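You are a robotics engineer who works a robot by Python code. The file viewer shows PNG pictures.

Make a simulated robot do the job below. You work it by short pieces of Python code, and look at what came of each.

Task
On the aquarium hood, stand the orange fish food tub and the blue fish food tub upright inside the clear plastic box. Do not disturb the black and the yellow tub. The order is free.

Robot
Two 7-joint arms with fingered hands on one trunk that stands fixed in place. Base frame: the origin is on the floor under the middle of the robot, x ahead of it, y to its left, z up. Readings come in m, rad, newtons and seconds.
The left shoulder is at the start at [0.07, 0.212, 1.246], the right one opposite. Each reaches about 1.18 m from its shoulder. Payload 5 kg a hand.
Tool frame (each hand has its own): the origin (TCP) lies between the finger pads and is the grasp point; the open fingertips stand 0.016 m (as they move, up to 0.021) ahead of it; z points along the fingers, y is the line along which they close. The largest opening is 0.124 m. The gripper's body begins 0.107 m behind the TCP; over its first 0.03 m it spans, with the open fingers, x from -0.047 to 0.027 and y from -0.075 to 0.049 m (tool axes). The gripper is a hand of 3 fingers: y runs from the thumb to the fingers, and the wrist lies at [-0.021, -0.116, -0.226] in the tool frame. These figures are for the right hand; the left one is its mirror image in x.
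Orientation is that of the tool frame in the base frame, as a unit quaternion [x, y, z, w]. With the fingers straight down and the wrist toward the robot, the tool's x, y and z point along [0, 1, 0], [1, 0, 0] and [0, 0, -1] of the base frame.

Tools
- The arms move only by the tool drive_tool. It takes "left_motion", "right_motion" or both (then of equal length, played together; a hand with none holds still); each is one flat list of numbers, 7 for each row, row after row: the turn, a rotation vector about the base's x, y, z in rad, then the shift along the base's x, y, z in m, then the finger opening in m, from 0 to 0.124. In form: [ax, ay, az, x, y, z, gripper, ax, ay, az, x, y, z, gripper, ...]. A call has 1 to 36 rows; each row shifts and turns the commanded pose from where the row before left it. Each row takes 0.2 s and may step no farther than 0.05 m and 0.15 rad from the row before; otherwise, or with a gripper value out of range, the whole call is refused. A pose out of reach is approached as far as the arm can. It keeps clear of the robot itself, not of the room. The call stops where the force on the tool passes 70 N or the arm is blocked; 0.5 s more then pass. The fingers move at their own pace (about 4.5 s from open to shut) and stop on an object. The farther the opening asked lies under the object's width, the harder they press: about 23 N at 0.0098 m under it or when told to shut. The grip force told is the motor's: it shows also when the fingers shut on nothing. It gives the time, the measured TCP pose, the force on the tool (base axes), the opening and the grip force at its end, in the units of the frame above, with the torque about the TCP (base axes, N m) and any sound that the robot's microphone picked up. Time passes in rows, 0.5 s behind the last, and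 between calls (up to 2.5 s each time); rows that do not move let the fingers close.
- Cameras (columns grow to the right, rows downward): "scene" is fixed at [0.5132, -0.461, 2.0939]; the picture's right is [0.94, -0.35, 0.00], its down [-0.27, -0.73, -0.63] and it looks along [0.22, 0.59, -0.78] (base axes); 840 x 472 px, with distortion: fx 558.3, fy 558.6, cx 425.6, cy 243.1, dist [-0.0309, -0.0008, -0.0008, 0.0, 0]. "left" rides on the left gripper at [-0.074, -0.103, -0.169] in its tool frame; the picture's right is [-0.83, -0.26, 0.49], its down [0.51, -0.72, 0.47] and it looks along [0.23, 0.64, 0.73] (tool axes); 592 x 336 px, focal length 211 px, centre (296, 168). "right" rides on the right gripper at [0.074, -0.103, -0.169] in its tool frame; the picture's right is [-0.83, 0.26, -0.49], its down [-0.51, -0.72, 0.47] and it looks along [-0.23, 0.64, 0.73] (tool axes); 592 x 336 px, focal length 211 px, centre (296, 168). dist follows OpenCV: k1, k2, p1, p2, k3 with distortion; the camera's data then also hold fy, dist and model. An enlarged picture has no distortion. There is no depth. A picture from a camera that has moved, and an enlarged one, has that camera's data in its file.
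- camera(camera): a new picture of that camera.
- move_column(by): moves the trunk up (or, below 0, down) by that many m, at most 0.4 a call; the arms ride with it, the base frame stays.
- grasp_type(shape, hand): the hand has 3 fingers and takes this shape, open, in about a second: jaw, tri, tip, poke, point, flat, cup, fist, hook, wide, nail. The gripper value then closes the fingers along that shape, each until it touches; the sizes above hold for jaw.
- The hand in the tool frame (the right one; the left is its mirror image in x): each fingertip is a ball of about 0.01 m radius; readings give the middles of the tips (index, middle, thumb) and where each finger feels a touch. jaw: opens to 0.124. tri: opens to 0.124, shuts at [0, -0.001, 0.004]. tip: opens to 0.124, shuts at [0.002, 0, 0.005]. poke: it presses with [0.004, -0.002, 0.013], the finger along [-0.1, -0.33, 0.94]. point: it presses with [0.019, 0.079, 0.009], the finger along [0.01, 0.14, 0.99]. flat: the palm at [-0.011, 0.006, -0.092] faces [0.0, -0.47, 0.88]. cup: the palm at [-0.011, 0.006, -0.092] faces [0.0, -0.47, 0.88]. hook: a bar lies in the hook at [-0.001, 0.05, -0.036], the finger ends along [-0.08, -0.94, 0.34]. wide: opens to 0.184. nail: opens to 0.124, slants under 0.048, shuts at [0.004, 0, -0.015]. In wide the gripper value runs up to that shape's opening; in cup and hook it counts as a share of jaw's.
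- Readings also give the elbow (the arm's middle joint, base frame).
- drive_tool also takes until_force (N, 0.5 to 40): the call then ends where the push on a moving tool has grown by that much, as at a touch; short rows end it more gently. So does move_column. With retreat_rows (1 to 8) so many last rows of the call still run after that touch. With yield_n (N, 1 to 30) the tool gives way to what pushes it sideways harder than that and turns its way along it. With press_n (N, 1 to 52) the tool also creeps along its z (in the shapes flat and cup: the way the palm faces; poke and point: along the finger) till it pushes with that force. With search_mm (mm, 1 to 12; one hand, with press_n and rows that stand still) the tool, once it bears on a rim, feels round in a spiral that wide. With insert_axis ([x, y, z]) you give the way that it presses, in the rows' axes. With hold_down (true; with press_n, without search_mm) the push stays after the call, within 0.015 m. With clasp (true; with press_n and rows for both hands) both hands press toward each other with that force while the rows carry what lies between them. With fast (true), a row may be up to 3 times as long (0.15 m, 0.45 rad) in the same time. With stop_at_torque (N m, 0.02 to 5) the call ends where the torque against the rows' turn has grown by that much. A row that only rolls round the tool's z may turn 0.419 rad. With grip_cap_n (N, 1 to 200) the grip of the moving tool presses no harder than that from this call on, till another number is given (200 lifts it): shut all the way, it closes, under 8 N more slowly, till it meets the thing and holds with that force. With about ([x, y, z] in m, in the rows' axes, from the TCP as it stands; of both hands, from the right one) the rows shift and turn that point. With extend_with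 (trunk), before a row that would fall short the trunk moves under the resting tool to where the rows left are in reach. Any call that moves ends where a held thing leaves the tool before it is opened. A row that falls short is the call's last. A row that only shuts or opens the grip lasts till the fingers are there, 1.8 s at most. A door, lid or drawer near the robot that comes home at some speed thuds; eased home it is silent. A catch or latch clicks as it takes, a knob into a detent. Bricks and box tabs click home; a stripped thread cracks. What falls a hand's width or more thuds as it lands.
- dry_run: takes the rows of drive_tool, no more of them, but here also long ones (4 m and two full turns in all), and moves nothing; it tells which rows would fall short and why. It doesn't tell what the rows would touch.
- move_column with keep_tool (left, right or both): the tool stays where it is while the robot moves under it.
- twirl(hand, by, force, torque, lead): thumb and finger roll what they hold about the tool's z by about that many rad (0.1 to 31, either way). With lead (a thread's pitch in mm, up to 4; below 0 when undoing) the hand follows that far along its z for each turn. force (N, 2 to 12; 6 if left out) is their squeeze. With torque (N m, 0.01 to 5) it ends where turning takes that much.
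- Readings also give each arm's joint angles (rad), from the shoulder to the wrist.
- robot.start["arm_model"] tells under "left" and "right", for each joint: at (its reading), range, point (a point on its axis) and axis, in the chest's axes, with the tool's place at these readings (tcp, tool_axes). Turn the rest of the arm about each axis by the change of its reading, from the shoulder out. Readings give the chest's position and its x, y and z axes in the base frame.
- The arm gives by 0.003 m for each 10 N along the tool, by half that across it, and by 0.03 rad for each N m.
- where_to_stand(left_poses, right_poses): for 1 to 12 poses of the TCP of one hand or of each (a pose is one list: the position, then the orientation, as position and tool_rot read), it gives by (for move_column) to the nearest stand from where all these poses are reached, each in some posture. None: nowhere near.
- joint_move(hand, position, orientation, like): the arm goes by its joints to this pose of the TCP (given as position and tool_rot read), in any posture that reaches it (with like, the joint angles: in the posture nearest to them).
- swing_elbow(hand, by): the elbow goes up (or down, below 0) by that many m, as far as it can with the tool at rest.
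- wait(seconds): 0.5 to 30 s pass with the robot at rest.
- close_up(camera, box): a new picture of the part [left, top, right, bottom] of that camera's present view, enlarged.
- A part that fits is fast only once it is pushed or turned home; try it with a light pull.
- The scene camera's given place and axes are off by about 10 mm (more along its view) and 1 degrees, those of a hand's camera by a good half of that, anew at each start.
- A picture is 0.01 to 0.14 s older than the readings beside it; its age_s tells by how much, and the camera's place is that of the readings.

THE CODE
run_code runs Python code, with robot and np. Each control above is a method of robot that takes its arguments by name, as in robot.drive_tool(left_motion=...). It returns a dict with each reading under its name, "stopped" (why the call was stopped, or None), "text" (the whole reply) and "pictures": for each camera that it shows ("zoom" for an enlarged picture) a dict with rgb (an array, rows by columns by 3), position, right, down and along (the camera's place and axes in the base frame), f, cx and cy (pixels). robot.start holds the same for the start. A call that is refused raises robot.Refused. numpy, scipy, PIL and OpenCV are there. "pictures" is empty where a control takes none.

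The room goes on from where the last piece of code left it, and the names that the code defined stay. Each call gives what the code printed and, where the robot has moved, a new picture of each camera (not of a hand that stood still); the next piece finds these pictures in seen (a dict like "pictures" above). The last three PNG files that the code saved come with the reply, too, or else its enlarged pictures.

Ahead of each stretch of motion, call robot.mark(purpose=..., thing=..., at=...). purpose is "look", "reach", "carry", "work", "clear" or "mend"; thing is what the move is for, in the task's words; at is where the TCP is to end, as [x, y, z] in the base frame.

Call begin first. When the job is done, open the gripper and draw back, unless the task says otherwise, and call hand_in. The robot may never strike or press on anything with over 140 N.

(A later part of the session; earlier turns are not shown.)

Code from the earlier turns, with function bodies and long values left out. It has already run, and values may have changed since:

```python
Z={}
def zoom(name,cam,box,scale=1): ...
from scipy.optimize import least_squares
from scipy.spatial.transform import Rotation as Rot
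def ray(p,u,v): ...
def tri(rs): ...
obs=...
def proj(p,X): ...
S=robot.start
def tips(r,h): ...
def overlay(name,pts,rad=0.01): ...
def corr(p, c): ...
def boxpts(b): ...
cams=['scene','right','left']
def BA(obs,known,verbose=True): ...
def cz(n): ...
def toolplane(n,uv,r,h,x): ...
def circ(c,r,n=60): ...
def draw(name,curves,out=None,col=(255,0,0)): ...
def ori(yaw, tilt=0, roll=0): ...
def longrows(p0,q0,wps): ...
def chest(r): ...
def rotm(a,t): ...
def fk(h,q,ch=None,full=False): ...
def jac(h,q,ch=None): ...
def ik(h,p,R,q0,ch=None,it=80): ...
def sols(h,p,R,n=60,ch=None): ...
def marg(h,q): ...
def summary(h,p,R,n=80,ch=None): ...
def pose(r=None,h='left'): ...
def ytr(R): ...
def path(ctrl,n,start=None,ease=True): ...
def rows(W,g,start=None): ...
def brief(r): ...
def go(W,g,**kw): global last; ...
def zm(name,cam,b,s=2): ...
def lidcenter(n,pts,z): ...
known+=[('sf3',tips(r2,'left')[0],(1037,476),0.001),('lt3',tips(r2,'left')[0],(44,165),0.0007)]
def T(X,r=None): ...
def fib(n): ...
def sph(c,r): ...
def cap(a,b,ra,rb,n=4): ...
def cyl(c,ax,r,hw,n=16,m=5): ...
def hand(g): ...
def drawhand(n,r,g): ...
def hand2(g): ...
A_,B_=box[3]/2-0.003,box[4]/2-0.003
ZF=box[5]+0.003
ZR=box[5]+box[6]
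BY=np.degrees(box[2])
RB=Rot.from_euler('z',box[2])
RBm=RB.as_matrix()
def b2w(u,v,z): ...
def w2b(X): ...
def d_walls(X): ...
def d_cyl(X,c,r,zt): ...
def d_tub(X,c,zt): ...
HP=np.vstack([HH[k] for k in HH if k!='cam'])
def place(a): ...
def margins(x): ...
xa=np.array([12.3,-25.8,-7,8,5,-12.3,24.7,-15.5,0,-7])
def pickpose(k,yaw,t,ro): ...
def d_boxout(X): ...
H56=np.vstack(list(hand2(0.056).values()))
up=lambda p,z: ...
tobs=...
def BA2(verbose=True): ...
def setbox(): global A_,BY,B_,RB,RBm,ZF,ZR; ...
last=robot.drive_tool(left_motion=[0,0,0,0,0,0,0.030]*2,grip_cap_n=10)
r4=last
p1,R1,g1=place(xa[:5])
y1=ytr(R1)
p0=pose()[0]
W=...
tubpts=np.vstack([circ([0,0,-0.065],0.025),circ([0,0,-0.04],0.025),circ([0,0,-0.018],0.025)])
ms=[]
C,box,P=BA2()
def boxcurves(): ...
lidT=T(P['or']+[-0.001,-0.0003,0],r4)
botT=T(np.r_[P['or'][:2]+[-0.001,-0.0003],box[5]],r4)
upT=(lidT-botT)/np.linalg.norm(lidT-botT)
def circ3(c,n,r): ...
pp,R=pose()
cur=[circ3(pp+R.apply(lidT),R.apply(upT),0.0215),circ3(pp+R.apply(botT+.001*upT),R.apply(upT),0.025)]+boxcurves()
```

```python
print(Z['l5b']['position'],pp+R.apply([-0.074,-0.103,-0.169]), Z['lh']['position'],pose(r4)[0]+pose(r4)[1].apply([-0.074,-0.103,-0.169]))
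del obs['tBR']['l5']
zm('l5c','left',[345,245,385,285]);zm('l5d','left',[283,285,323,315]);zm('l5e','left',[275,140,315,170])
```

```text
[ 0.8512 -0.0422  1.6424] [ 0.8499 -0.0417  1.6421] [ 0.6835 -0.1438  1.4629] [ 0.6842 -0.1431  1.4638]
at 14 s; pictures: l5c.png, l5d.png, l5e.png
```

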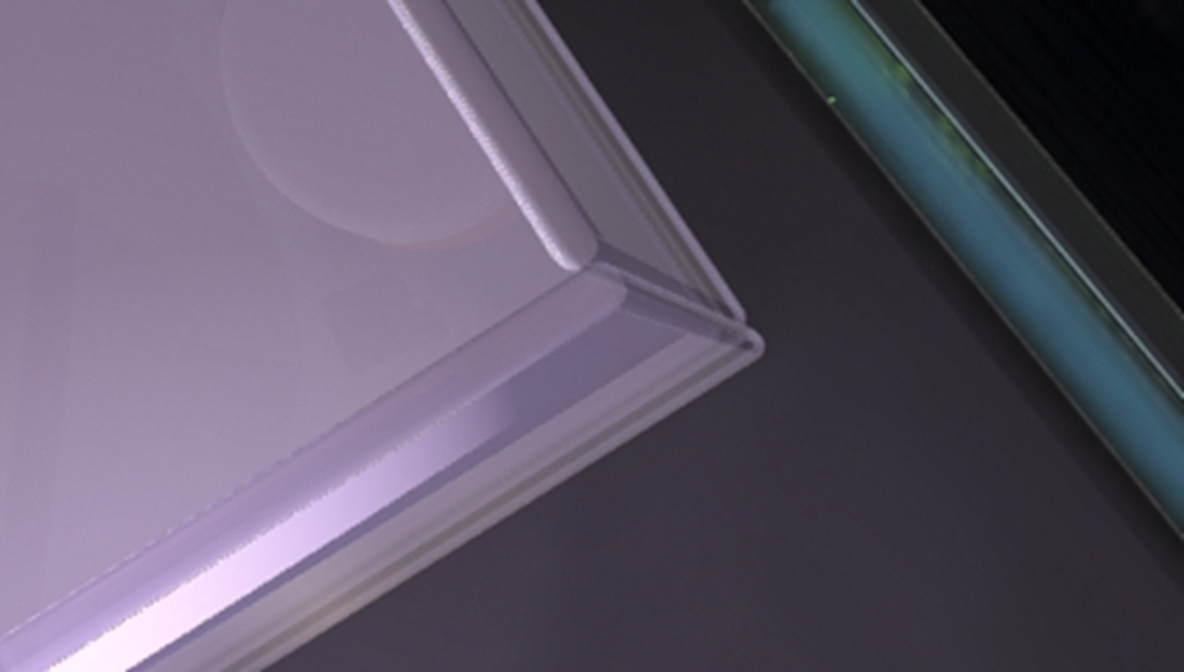

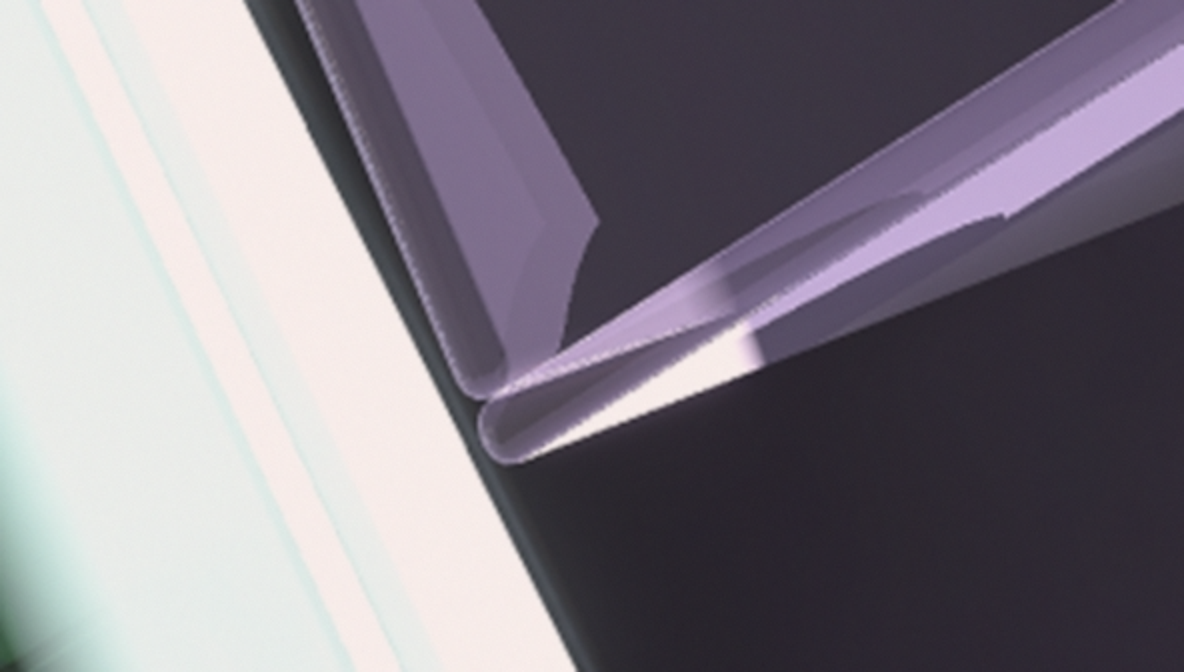

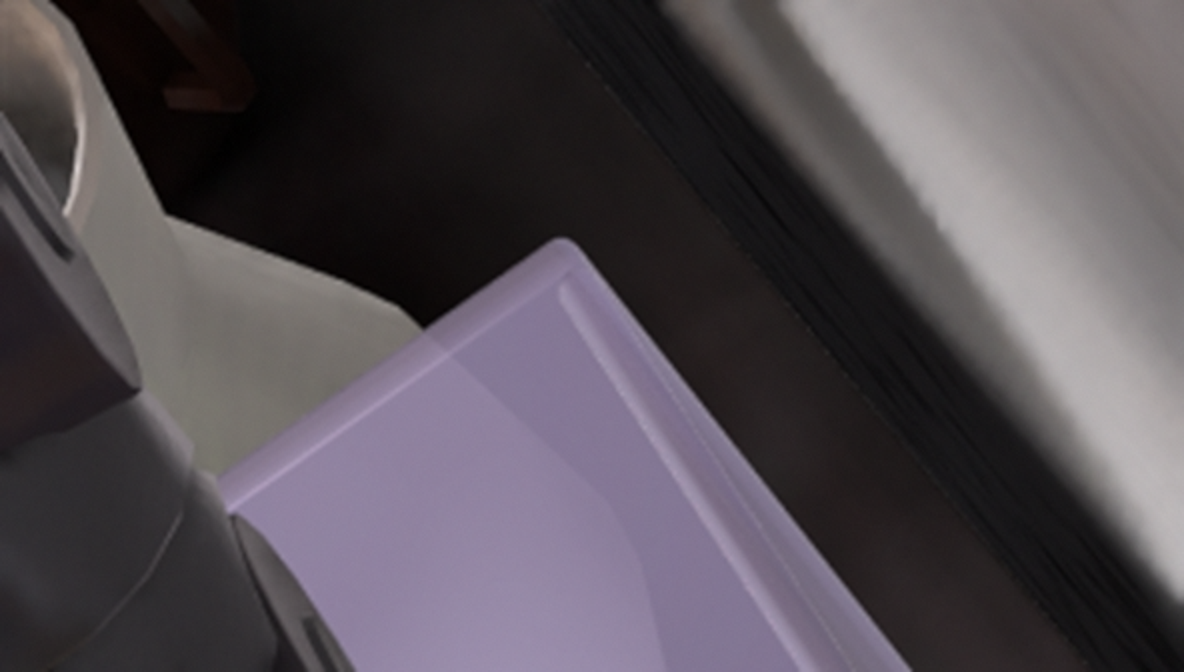

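```python
zm('s5c','scene',[520,110,600,160]);zm('l5f','left',[200,170,340,280]);zm('r5c','right',[90,0,200,62])
```

```text
at 14 s; pictures: s5c.png, l5f.png, r5c.png
```

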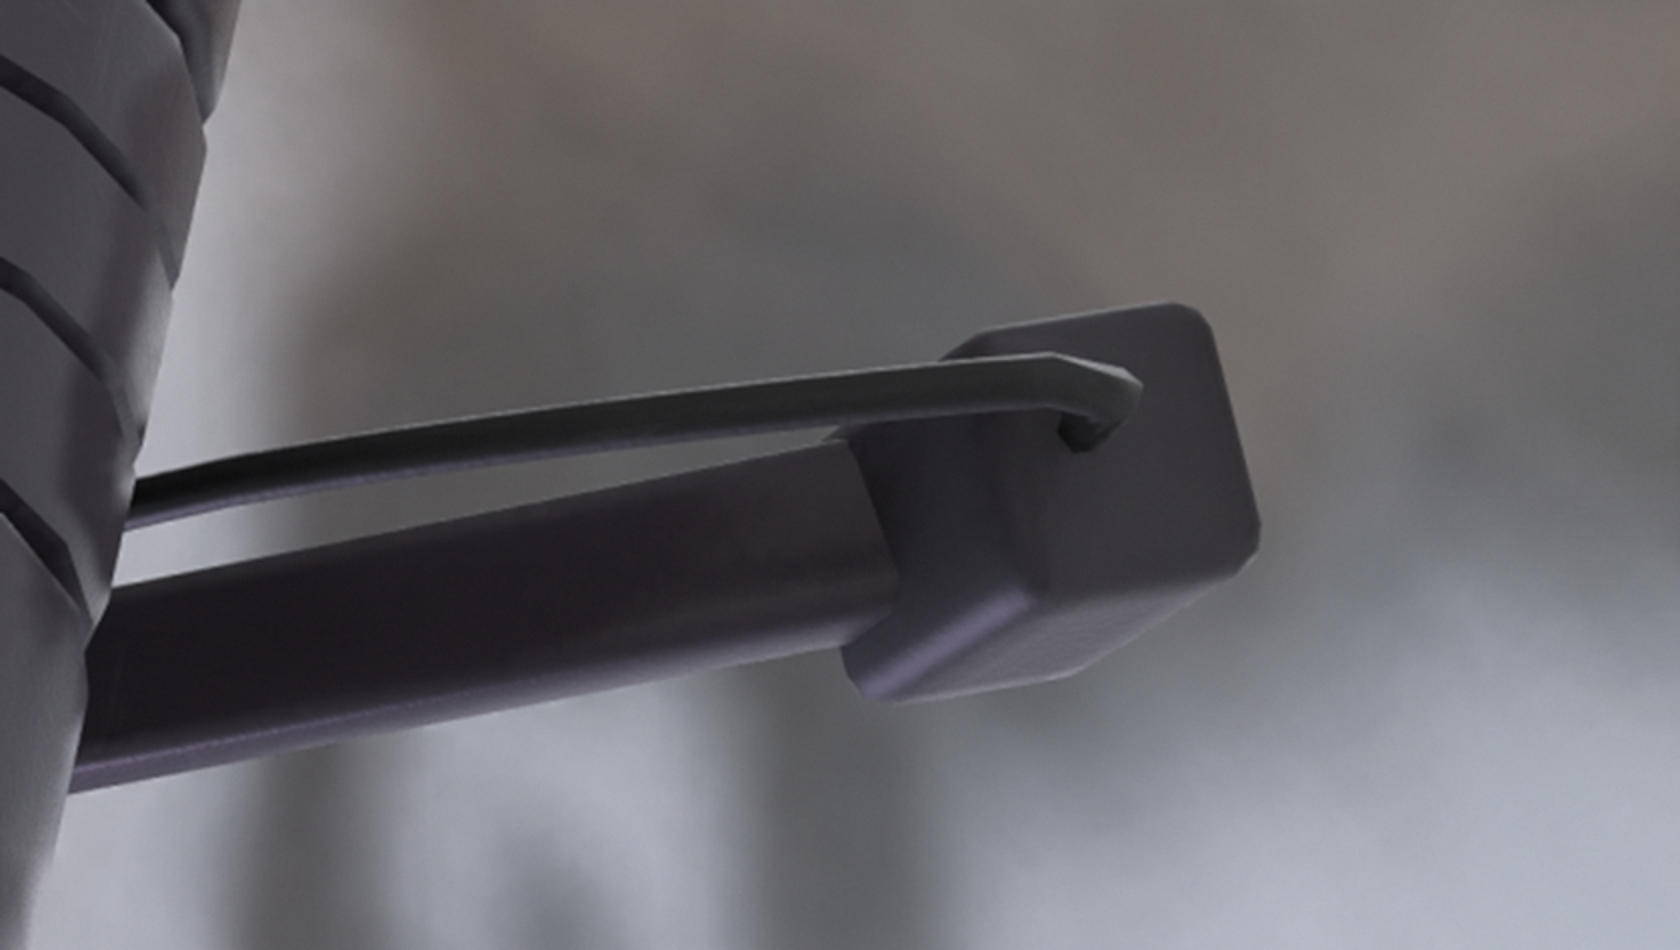

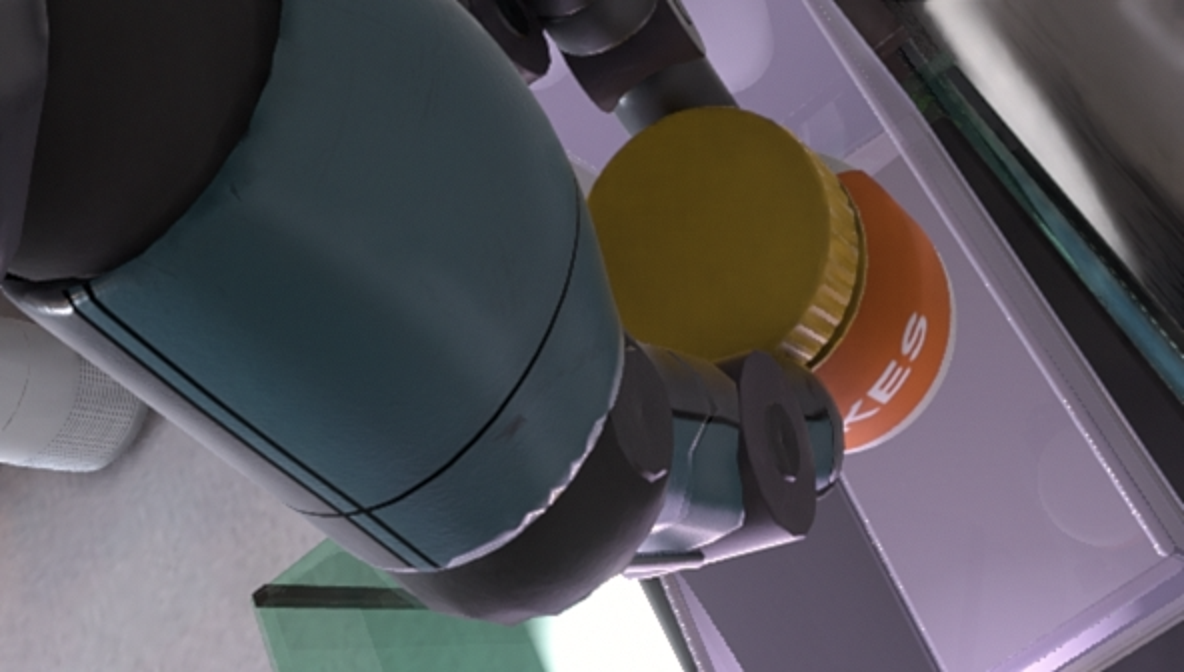

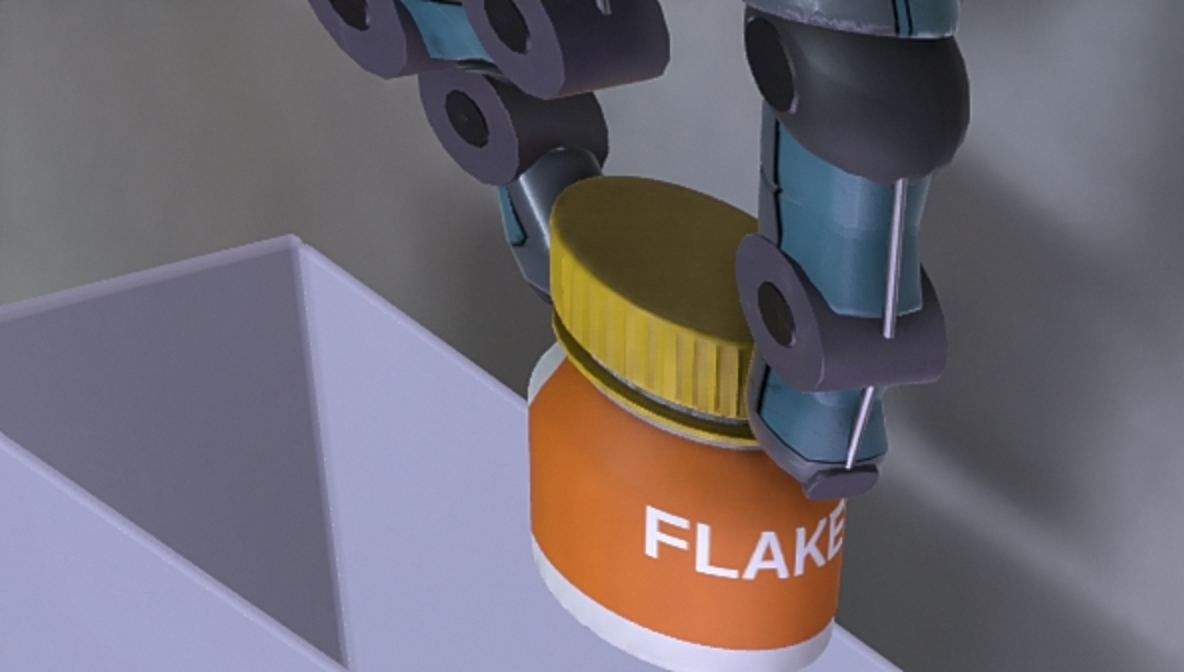

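```python
for k in ('tBL','tFR'): obs[k].pop('l5',None)
obs['tBR']['l5c']=(630,300);obs['bBR']['l5c']=(768,350);obs['tFR']['l5d']=(497,468);obs['tBL']['l5e']=(566,234)
obs['tBL']['r5c']=(294,234);obs['tFL']['r5']=(263,145);obs['tBR']['r5']=(772,330);obs['bFR']['r5']=(636,616);obs['tFL']['s5b']=(150,315)
tobs['cable']['s5c']=(1084,432)
tobs['tline5']={'l5f':(358,513),'s5b':(952,181)}
tobs['tend5']={'r5c':(888,337),'s5b':(925,556),'l5f':(703,560)}
tobs['tIPo5']={'r5c':(775,313),'s5b':(817,508)}
tobs['mDIP5']={'r5c':(508,22),'s5b':(646,172)}
def frame(p):
    B=np.array([p['right'],p['down'],p['along']]).T;U,_,Vt=np.linalg.svd(B);return Rot.from_matrix(U@Vt)
pS,RS=pose(S);camR=RS.inv()*frame(Z['lb']);camT=RS.inv().apply(Z['lb']['position']-pS);print(camT)
def posecam(n):
    R=frame(Z[n])*camR.inv();return Z[n]['position']-R.apply(camT),R
def grp(n): return round(Z[n]['r']['time'],1) if 'r' in Z[n] else 0.0
def BA3():
    free=[k for k in obs if k not in boxpts(np.zeros(7))];tf=list(tobs)
    used={n for o in list(obs.values())+list(tobs.values()) for n in o}|{k[0] for k in known}
    G=sorted({grp(n) for n in used});GP={g:posecam([n for n in Z if grp(n)==g and Z[n]['cam']=='left'][-1]) for g in G}
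    kn=[]
    for n,X,uv,s in known:
        isl=n not in ('sr','rf2');kn.append((n,T(X,Z[n].get('r',S)) if isl else X,uv,s if isl else 0.0015,isl))
    x0=np.r_[np.concatenate([C[c] for c in cams]),box,np.concatenate([tri([ray(cz(n),*uv) for n,uv in obs[k].items()])[0] for k in free]),np.tile([0,0,-0.05],len(tf)),np.zeros(6*len(G))]
    o0=25+3*len(free+tf);labels=[]
    def un(x):
        Cc={c:x[6*i:6*i+6] for i,c in enumerate(cams)};Pp={k:x[25+3*i:28+3*i] for i,k in enumerate(free+tf)}
        E={g:x[o0+6*i:o0+6*i+6] for i,g in enumerate(G)};ZZ={}
        TP={g:(GP[g][0]+E[g][:3],Rot.from_rotvec(E[g][3:])*GP[g][1]) for g in G}
        for n in used:
            q=corr(Z[n],Cc[Z[n]['cam']])
            if q['cam']=='left':
                g=grp(n);dR=Rot.from_rotvec(E[g][3:]).as_matrix();q['position']=TP[g][0]+dR@(q['position']-GP[g][0])
                for a in ('right','down','along'): q[a]=dR@q[a]
            ZZ[n]=q
        return Cc,Pp,E,TP,ZZ
    def res(x):
        Cc,Pp,E,TP,ZZ=un(x);Pp.update(boxpts(x[18:25]));r=[];labels.clear()
        def add(k,n,X,uv,s):
            p=ZZ[n];mpp=abs((X-p['position'])@p['along'])/p['f']/p['scale']
            r.extend((proj(p,X)[0]-uv)*mpp/np.hypot(s,1.5*mpp));labels.extend([(k,n)]*2)
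        for k,o in obs.items():
            for n,uv in o.items(): add(k,n,Pp[k],uv,0.0004)
        for k,o in tobs.items():
            for n,uv in o.items():
                pp,R=TP[grp(n)];add(k,n,pp+R.apply(Pp[k]),uv,0.0005)
        for n,X,uv,s,isl in kn:
            pp,R=TP[grp(n)];add('known',n,pp+R.apply(X) if isl else X,uv,s)
        r+=list(Cc['scene']/np.array([.007,.007,.012,.012,.012,.012]))
        for c in cams[1:]: r+=list(Cc[c]/np.array([.004,.004,.006,.007,.007,.007]))
        for g in G: r+=list(E[g]/np.array([.0015]*3+[.003]*3))
        return np.array(r)
    s=least_squares(res,x0,loss='soft_l1',f_scale=1.5,x_scale=0.01,max_nfev=30);x=s.x;Cc,Pp,E,TP,ZZ=un(x)
    print(s.cost,len(s.fun),[(l,round(float(f),1)) for l,f in zip(labels,s.fun) if abs(f)>1.8]);print(Cc);print('box',x[18:25])
    for k in ['or','ye','bl','frw']+tf: print(k,Pp[k])
    for g in G: print(g,GP[g][0],E[g])
    return Cc,x[18:25],Pp,TP,ZZ
C,box,P,TP,ZZ=BA3();setbox()
def fittub(views,x0):
    def res(x):
        up=np.array([x[3],x[4],1]);up/=np.linalg.norm(up);r=[]
        for p,kind,pts in views:
            c,rad={'lid':(x[:3]-0.0003*up,0.0213),'bot':(x[:3]-0.069*up,0.0247)}[kind]
            for uv in pts:
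                o,d=ray(p,*uv);X=o+d*((c-o)@up)/(d@up);r.append((np.linalg.norm(X-c)-rad)*1e3)
        return np.array(r)
    s=least_squares(res,np.r_[x0,0,0]);up=np.array([s.x[3],s.x[4],1]);print('tub lid',s.x,'rms',s.fun.std(),'boxframe',w2b(np.array([s.x[:3],s.x[:3]-0.07*up])));return s.x
tb=fittub([(ZZ['l5f'],'lid',[(718,107),(630,140),(829,215),(795,322),(720,360),(795,137)]),(ZZ['l5f'],'bot',[(956,320),(930,402),(880,445)]),
(ZZ['r5c'],'lid',[(551,222),(620,176),(720,198),(640,306),(725,338)]),(cz('r5b'),'bot',[(485,510),(560,568),(650,592),(715,570)]),
(ZZ['s5b'],'lid',[(702,380),(745,305),(805,280),(750,467)]),(ZZ['s5b'],'bot',[(633,755),(700,840),(830,877),(950,835)])],[0.815,0.047,1.46])
print('tcp',TP[13.8][0],w2b(TP[13.8][0]),ytr(TP[13.8][1]),BY)
```

```text
[-0.0739 -0.1036 -0.1688]
353.8778315541578 254 [(('tFL', 'lb'), 3.1), (('tBL', 'l5e'), 3.9), (('tFR', 'rb'), -1.9), (('hTL', 'rw'), -1.9), (('iPIP', 'lf3'), -2.6), (('cable', 'sf3'), 10.6), (('cable', 'sf3'), -5.1), (('cable', 'rf3'), -10.5), (('cable', 'sg'), 13.8), (('cable', 's5c'), -11.1), (('cable', 's5c'), -3.3), (('tline', 'rf3'), -13.0), (('tline', 'lf3'), -1.9), (('tline', 'rg'), -11.3), (('tline', 'lg'), 1.9), (('tline5', 'l5f'), -41.6), (('tline5', 'l5f'), 24.8), (('tline5', 's5b'), -44.0), (('known', 'sl'), -4.5), (('known', 'sl'), -7.9), (('known', 'sl'), -1.8), (('known', 'lf'), -1.9), (('known', 'rf2'), 2.6), (('known', 'rf2'), 3.6), (('known', 'sf3'), -2.3)]
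{'scene': array([-0.0036,  0.0079,  0.0068,  0.0006,  0.0068,  0.0139]), 'right': array([-0.0013, -0.0018,  0.0093,  0.0055,  0.0072,  0.0045]), 'left': array([ 0.0004,  0.0012,  0.0141, -0.0033,  0.0052, -0.001 ])}
box [ 0.8025  0.0699 -0.0813  0.0886  0.1766  1.2117  0.1667]
or [ 0.7642 -0.0848  1.2801]
ye [ 0.7838 -0.1446  1.3501]
bl [ 0.7643 -0.2035  1.2788]
frw [0.9001 0.2799 1.6038]
tIP [-0.0101 -0.044  -0.0148]
iPIP [-0.0165  0.0539 -0.0402]
cable [-0.0707 -0.104  -0.1803]
tline [ 0.0064 -0.0514 -0.0733]
tline5 [ 0.0257 -0.0549 -0.0808]
tend5 [ 0.0044 -0.0452 -0.0135]
tIPo5 [ 0.0145 -0.0321 -0.0124]
mDIP5 [ 0.0269  0.001  -0.0411]
0.0 [0.5697 0.1897 1.5508] [-0.0001 -0.0026 -0.0009 -0.0012 -0.0007 -0.0011]
4.5 [ 0.7603 -0.0871  1.3736] [-0.0035 -0.001   0.0039  0.0026 -0.0046  0.0012]
6.9 [ 0.7621 -0.0852  1.2755] [-0.0033  0.0007  0.0036 -0.0057  0.0003 -0.0024]
13.8 [0.8121 0.0471 1.4548] [ 0.0027 -0.0044  0.0049 -0.0012  0.0041  0.002 ]
tub lid [ 0.8164  0.0469  1.4582  0.018  -0.0104] rms 0.6753187832254441 boxframe [[ 0.0157 -0.0217  1.4582]
 [ 0.0144 -0.0211  1.3882]]
tcp [0.8148 0.0427 1.4597] [ 0.0145 -0.026   1.4597] [77.7042  8.2138  4.8918] -4.656804075916329
at 14 s; pictures: none, as the robot has not moved
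```

```python
import scipy.optimize as so
def least_squares(f,x0,**k):
    if 'loss' in k: x0=so.least_squares(f,x0,max_nfev=15).x
    return so.least_squares(f,x0,**k)
C,box,P,TP,ZZ=BA3();setbox()
tb=fittub([(ZZ['l5f'],'lid',[(718,107),(630,140),(829,215),(795,322),(720,360),(795,137)]),(ZZ['l5f'],'bot',[(956,320),(930,402),(880,445)]),
(ZZ['r5c'],'lid',[(551,222),(620,176),(720,198),(640,306),(725,338)]),(cz('r5b'),'bot',[(485,510),(560,568),(650,592),(715,570)]),
(ZZ['s5b'],'lid',[(702,380),(745,305),(805,280),(750,467)]),(ZZ['s5b'],'bot',[(633,755),(700,840),(830,877),(950,835)])],[0.815,0.047,1.46])
print('tcp',TP[13.8][0],w2b(TP[13.8][0]),ytr(TP[13.8][1]),BY)
print('commanded',W[-1])
```

```text
31.6720823703644 254 [(('tFL', 'lb'), 2.4), (('ye', 'rt'), 2.2)]
{'scene': array([-0.0071,  0.0032, -0.0062, -0.003 ,  0.0078,  0.0136]), 'right': array([ 0.0032, -0.0018,  0.0012,  0.0031,  0.0076,  0.002 ]), 'left': array([ 0.0001,  0.0012,  0.004 , -0.004 ,  0.007 , -0.0026])}
box [ 0.8007  0.0697 -0.0806  0.0892  0.1782  1.2125  0.169 ]
or [ 0.7621 -0.0867  1.2826]
ye [ 0.782  -0.147   1.3536]
bl [ 0.7623 -0.2066  1.2816]
frw [0.8994 0.2828 1.609 ]
tIP [-0.0118 -0.0505 -0.0213]
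iPIP [-0.0165  0.0507 -0.0433]
cable [-0.076  -0.1234 -0.1991]
tline [-0.0019 -0.0603 -0.0863]
tline5 [-0.0021 -0.0586 -0.0853]
tend5 [ 0.0011 -0.0522 -0.0235]
tIPo5 [ 0.0111 -0.0383 -0.0219]
mDIP5 [ 0.0236 -0.0048 -0.0508]
0.0 [0.5697 0.1897 1.5508] [ 0.0009  0.0002 -0.0007 -0.0003  0.0005  0.0002]
4.5 [ 0.7603 -0.0871  1.3736] [-0.0002  0.0006  0.0016  0.0003  0.0004  0.001 ]
6.9 [ 0.7621 -0.0852  1.2755] [-0.0005 -0.0003 -0.0007 -0.0015  0.0008 -0.0003]
13.8 [0.8121 0.0471 1.4548] [-0.0004  0.0004 -0.001   0.0014 -0.      0.0006]
tub lid [ 0.8138  0.0455  1.4631  0.0203 -0.0091] rms 0.4609570141274374 boxframe [[ 0.015  -0.0231  1.4631]
 [ 0.0135 -0.0225  1.3931]]
tcp [0.8117 0.0475 1.4538] [ 0.0128 -0.0213  1.4538] [77.6065  8.0148  5.0909] -4.6207010702490185
commanded [ 0.8118  0.0486  1.456  78.1975  8.      5.    ]
at 14 s; pictures: none, as the robot has not moved
```

```python
st=TP[13.8];yy=ytr(st[1])
for u,v in ((0.0105,-0.0225),(0.0105,-0.0245)):
    pt=b2w(u,v,1.2762);print(np.array(d_walls(pt+st[1].apply(HP)))*1e3)
W=path([[*b2w(0.0102,-0.0213,1.444),*yy],[*b2w(0.0098,-0.0213,1.42),*yy],[*b2w(0.0102,-0.0225,1.312),*yy]],14,start=st)
rr=rows(W,0.030,start=st);d=robot.dry_run(left_motion=rr)['text'];print(d)
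if d.startswith('every'):
    last=robot.drive_tool(left_motion=rr);brief(last);r6=last
    zm('l6','left',[130,100,500,336]);zm('s6','scene',[410,170,570,340]);zm('r6','right',[70,10,230,150])
    for n in ('l6','s6','r6'): draw(n,boxcurves())
    p,R=posecam('l6');print(w2b(p),w2b(pose()[0]),ytr(R))
```

```text
[ 4.7727  5.1548 40.2509  6.2158]
[ 4.7727  5.1548 42.2509  4.2158]
every row is in reach
left fingertips at the last pose, as now bent (base frame): [[0.816, 0.071, 1.306], [0.791, 0.057, 1.383], [0.802, 0.017, 1.314]]
t 16.9 stopped None
 pos [0.8086 0.0474 1.3141] ytr [78.1397  8.022   4.9929]
 left_tool_rot: [0.106, 0.991, -0.074, 0.036]
 left_contact_force: [-0.2, -1.3, -0.1]
 left_ft_torque: [0.03, 0.05, 0.0]
 left_grip_width: 0.0354
 left_finger_force: 10.3
 left_shape: tip
 left_fingertips: [[-0.0011, 0.0258, 0.0058], [0.0129, -0.0036, -0.071], [0.0001, -0.0303, 0.0043]]
 left_touch: [[-0.0013, 0.0202, 0.0033], -, [-0.0015, -0.0225, 0.0027]]
 left_joint angles: [2.649, 0.271, -1.899, 1.278, -1.421, 1.876, -0.915]
 left_elbow: [0.4559, 0.3067, 1.5102]
 left joints allow a turn about the tool's z of: [2.094, -0.873]
 trunk travel left (down, up): [-0.44, 0.123]
 chest position: [0.0525, -0.0006, 1.2554]
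[ 0.0117 -0.0227  1.3138] [ 0.0097 -0.0216  1.3141] [78.0466  8.1535  4.9957]
at 17 s; pictures: scene, left, l6.png, s6.png, r6.png
```

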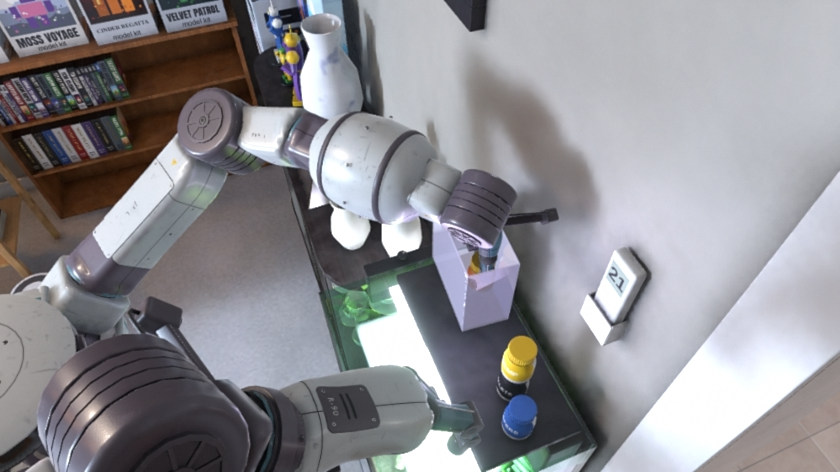

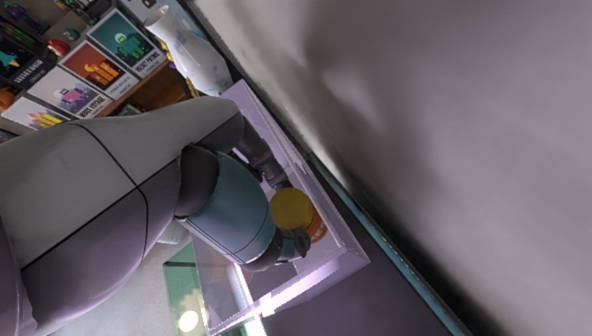

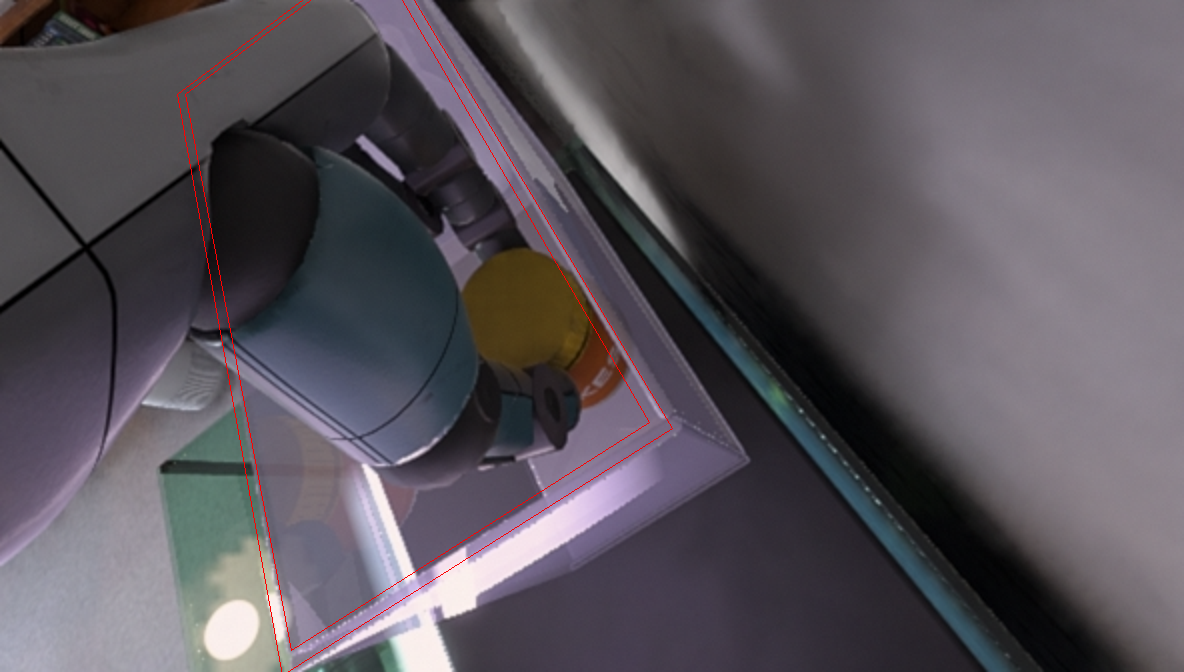

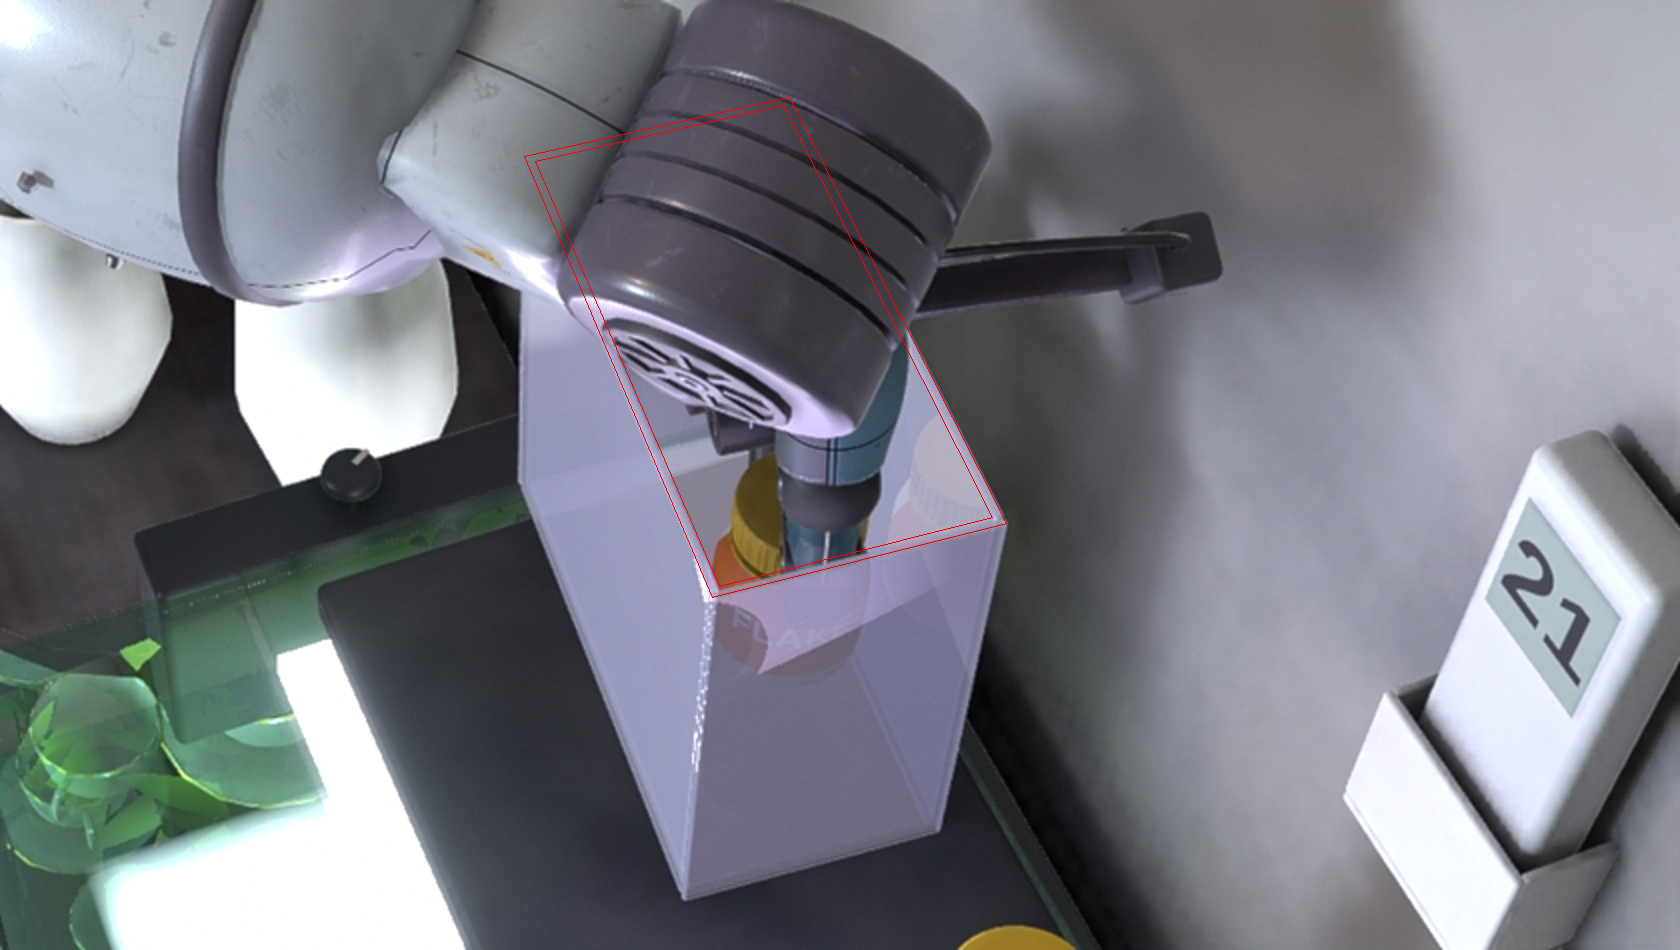

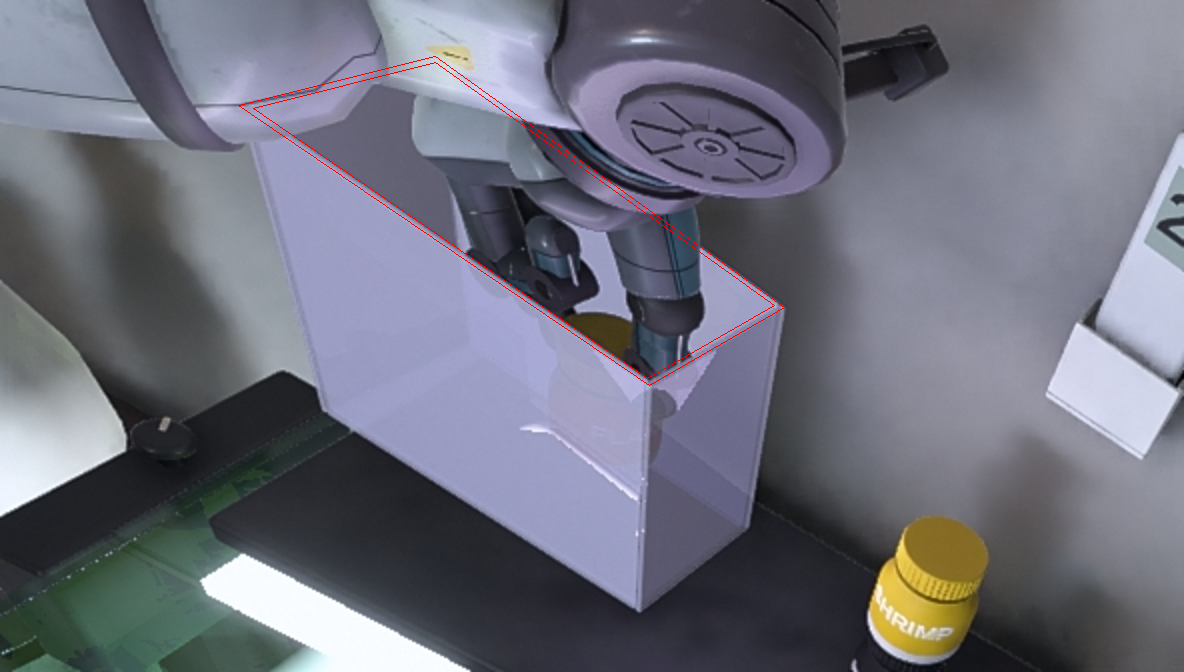

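```python
dv=RB.apply([0,-0.002,0])
dz=[0.005]*6+[0.003,0.002]+[0.0015]*6
rr=[]
for i,z in enumerate(dz): rr+=[0,0,0,*(dv[:2]/6*(i<6)),-z,0.030]
rr=[float(v) for v in rr]
print(robot.dry_run(left_motion=rr)['text'])
last=robot.drive_tool(left_motion=rr,until_force=2.0);brief(last);r7=last
zm('l7','left',[130,60,500,336]);zm('s7','scene',[410,200,570,340]);zm('r7','right',[90,40,210,150])
for n in ('l7','s7','r7'): draw(n,boxcurves())
p,R=posecam('l7');print(w2b(p),w2b(pose()[0]),ytr(R))
```

```text
every row is in reach
left fingertips at the last pose, as now bent (base frame): [[0.816, 0.069, 1.262], [0.791, 0.056, 1.339], [0.802, 0.015, 1.27]]
t 19.7 stopped stopped in row 12 (left hand): the force on the tool changed by as much as was asked; the commanded pose now lies on the row's line, as far along as the tool got
 pos [0.8093 0.0454 1.2768] ytr [78.1397  8.022   4.9929]
 left_tool_rot: [0.106, 0.991, -0.074, 0.036]
 left_contact_force: [0.0, -0.3, -0.2]
 left_ft_torque: [0.0, 0.0, -0.04]
 left_grip_width: 0.0358
 left_finger_force: 9.7
 left_shape: tip
 left_fingertips: [[-0.0011, 0.0258, 0.0058], [0.0129, -0.0036, -0.071], [-0.0009, -0.03, 0.0036]]
 left_touch: [[-0.0006, 0.0199, 0.0035], -, [-0.001, -0.022, 0.0018]]
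 left_joint angles: [2.615, 0.286, -1.904, 1.33, -1.438, 1.845, -0.867]
 left_elbow: [0.4687, 0.3142, 1.4949]
 left joints allow a turn about the tool's z of: [2.094, -1.047]
 trunk travel left (down, up): [-0.441, 0.123]
 chest position: [0.0523, -0.0006, 1.2554]
 stopped in row 12 (left hand): the force on the tool changed by as much as was asked; the commanded pose now lies on the row's line, as far along as the tool got
[ 0.0096 -0.0244  1.2779] [ 0.0105 -0.0236  1.2768] [78.1471  8.0866  5.0988]
at 20 s; pictures: scene, left, l7.png, s7.png, r7.png
```

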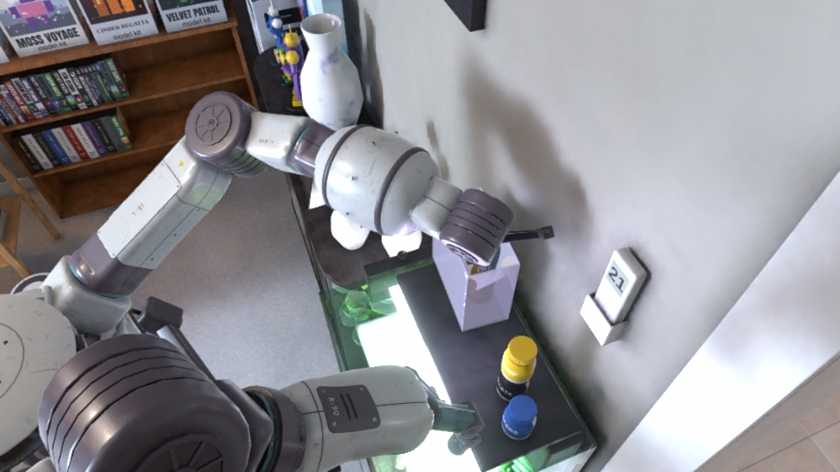

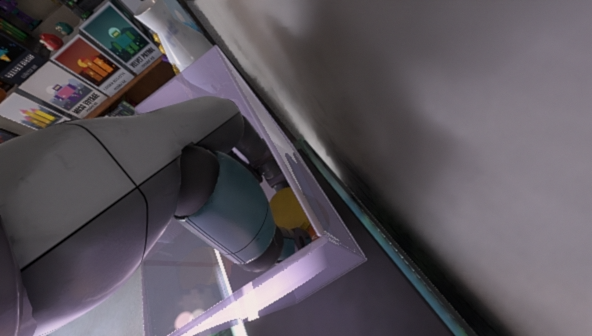

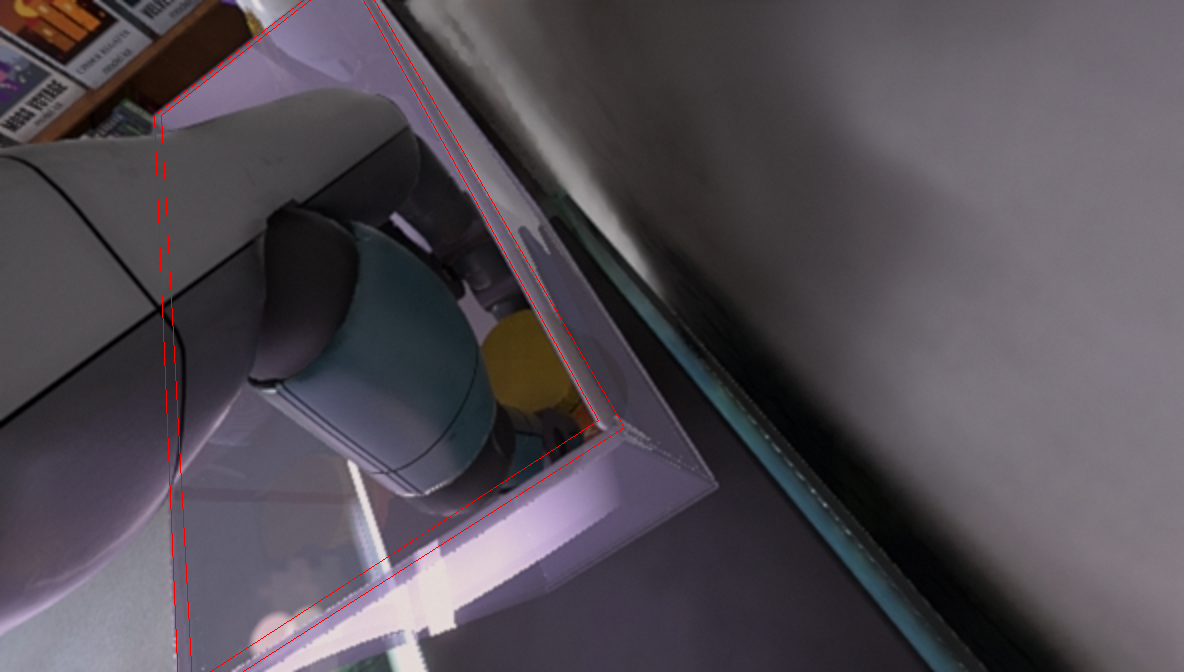

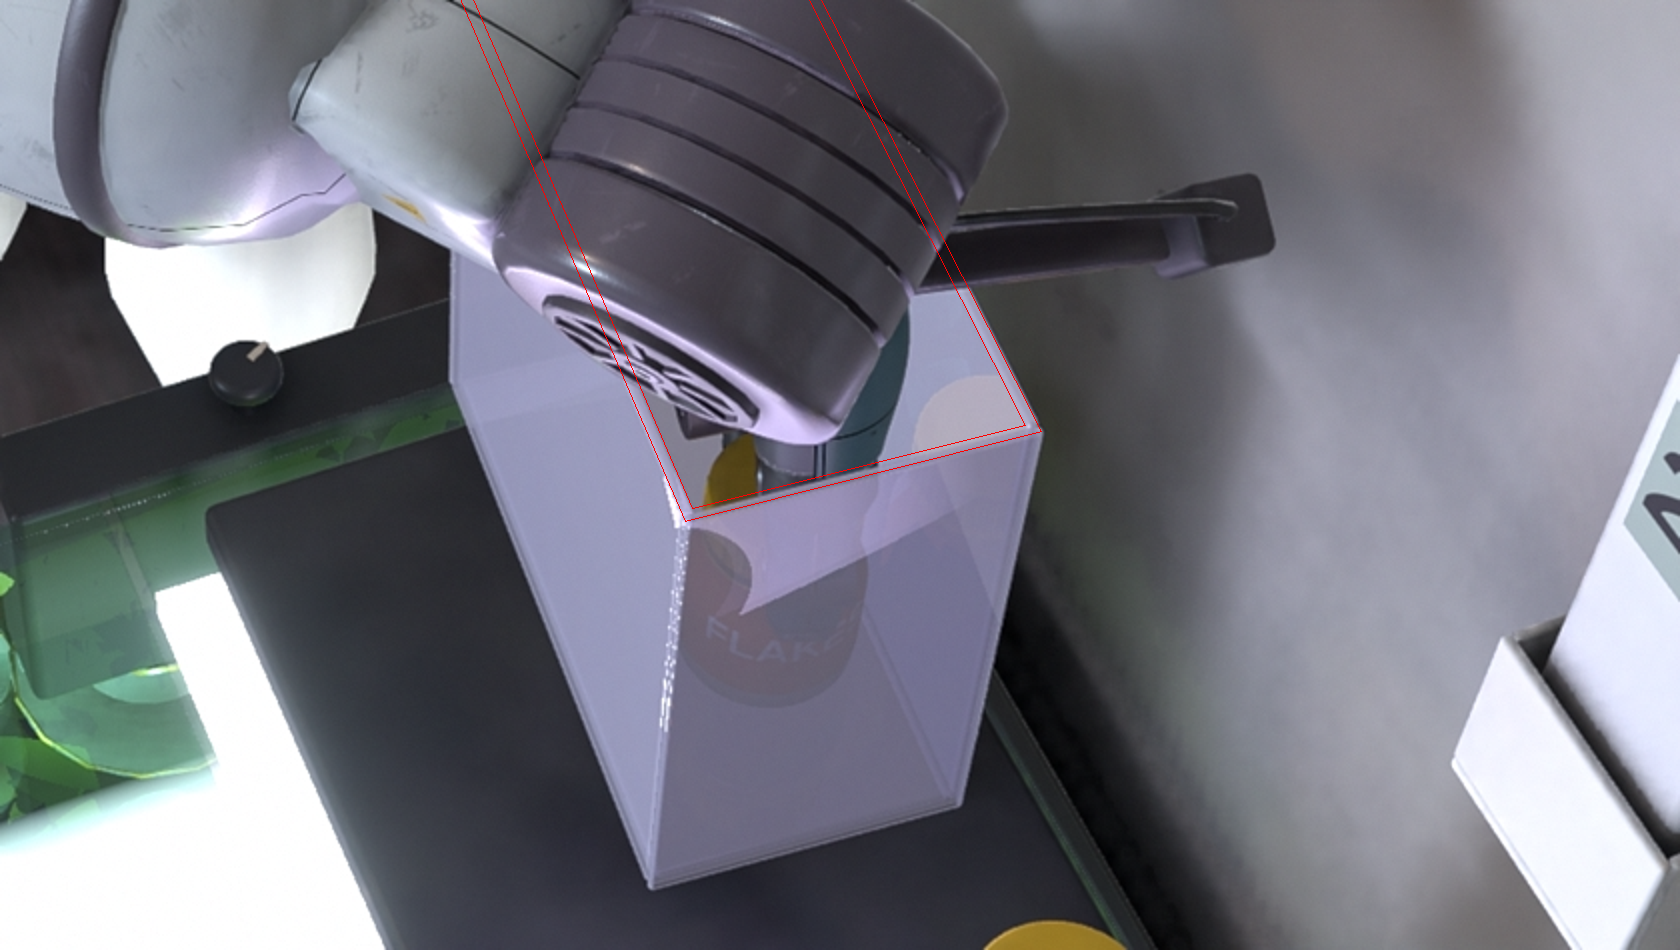

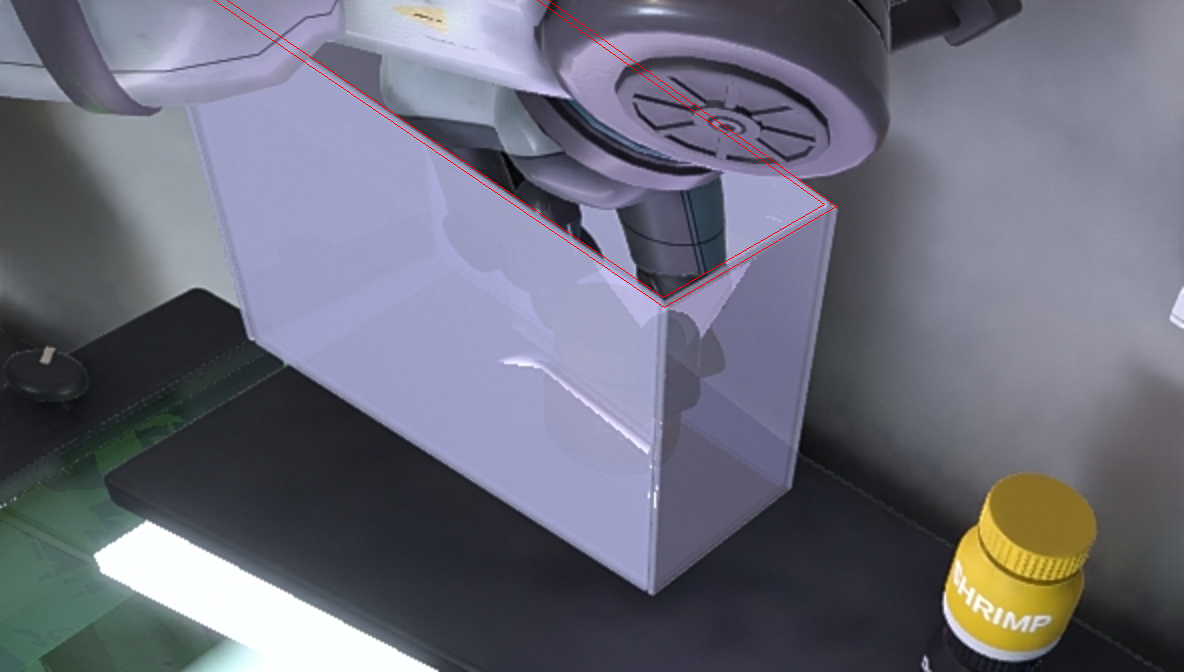

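```python
from scipy.spatial import cKDTree
pr,Rr=pose(last,'right');Hr=hand2(0.1236)
XR=np.vstack([Hr[k] for k in Hr if k!='middle']+[cap([0.0155,0.041,-0.089],[0.0155,0.078,-0.05],.013,.013),cap([0.0155,0.078,-0.05],[0.0155,0.075,0.005],.013,.012)])*[-1,1,1]
TR=cKDTree(np.vstack([pr+Rr.apply(XR),sph(pr+Rr.apply([-0.021,-0.116,-0.226]),0.07)]))
WR=np.array([0.021,-0.116,-0.226])+0.068*fib(300)
def d_remote(X):
    d=np.c_[0.868-X[:,0],np.abs(X[:,1]+0.175)-0.031,np.abs(X[:,2]-1.478)-0.08];return np.linalg.norm(np.maximum(d,0),axis=1).min()
def clear(W,tub=False,H=None):
    H=H56 if H is None else H;ms=[]
    for w in W:
        R=ori(*w[3:]);X=w[:3]+R.apply(np.vstack([H,WR]+([tub] if tub is not False else [])))
        Q=w2b(X);ins=(np.abs(Q[:,0])<A_+.0015)&(np.abs(Q[:,1])<B_+.0015)
        db=min(d_boxout(X[~ins]),min(d_walls(X[ins])) if ins.any() else 1)
        ms.append([d_cyl(X,P['ye'],0.025,1.354),db,0.9-X[:,0].max(),d_remote(X),TR.query(X)[0].min()])
    ms=np.array(ms)*1e3
    for k,m in zip(['stack','box','wall','remote','right'],ms.T): print(k,np.round(m).astype(int))
    return ms
pb,Rb=pickpose('bl',-8,0,-7);pb[2]=1.2785;print(pb)
st=posecam('l7');p0=st[0];y0=ytr(st[1])
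W=path([[p0[0],p0[1],1.30,*y0],[p0[0]-0.0005,p0[1]+0.004,1.34,*y0],[p0[0]-0.004,p0[1]+0.008,1.395,*y0],[0.80,0.04,1.44,70,8,4],[0.772,-0.10,1.425,25,10,-2],[pb[0],pb[1]-0.008,1.405,-4,11,-6],[pb[0],pb[1]-0.002,1.345,-8,6,-7],[pb[0],pb[1],1.312,-8,2,-7]],30,start=st)
ms=clear(W,H=np.vstack(list(hand2(0.05).values())))
print(np.round(W[:,2],3))
g=np.where(np.arange(30)<14,0.049,0.056)
print(robot.dry_run(left_motion=rows(W,g,start=st))['text'])
```

```text
[ 0.7622 -0.2071  1.2785]
stack [112 112 112 113 114 119 128 135 137 129 119 108  98  88  80  73  68  55  46  42  38  35  36  36  33  27  19  17  17  17]
box [  4   4   5   6   7   9  18  25  36  41  42  41  36  30  31  40  54  72  90 106 125 144 162 173 172 171 168 166 165 165]
wall [36 36 36 36 37 37 39 44 53 58 56 54 53 53 53 53 54 56 58 61 64 67 68 70 73 75 76 76 77 77]
remote [74 74 74 75 77 79 85 95 98 94 92 90 92 99 95 79 60 40 27 29 32 35 36 39 41 44 46 47 48 49]
right [239 237 235 233 232 231 229 227 222 212 201 189 177 165 153 141 128 115 102  88  75  62  49  41  37  37  40  42  44  45]
[1.28  1.286 1.297 1.311 1.33  1.353 1.38  1.406 1.426 1.432 1.434 1.434 1.433 1.431 1.429 1.427 1.425 1.423 1.42  1.417 1.413 1.408 1.399 1.381 1.36  1.343
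 1.329 1.32  1.314 1.312]
every row is in reach
left fingertips at the last pose, as now bent (base frame): [[0.788, -0.211, 1.306], [0.762, -0.203, 1.384], [0.733, -0.203, 1.309]]
at 20 s; pictures: scene
```

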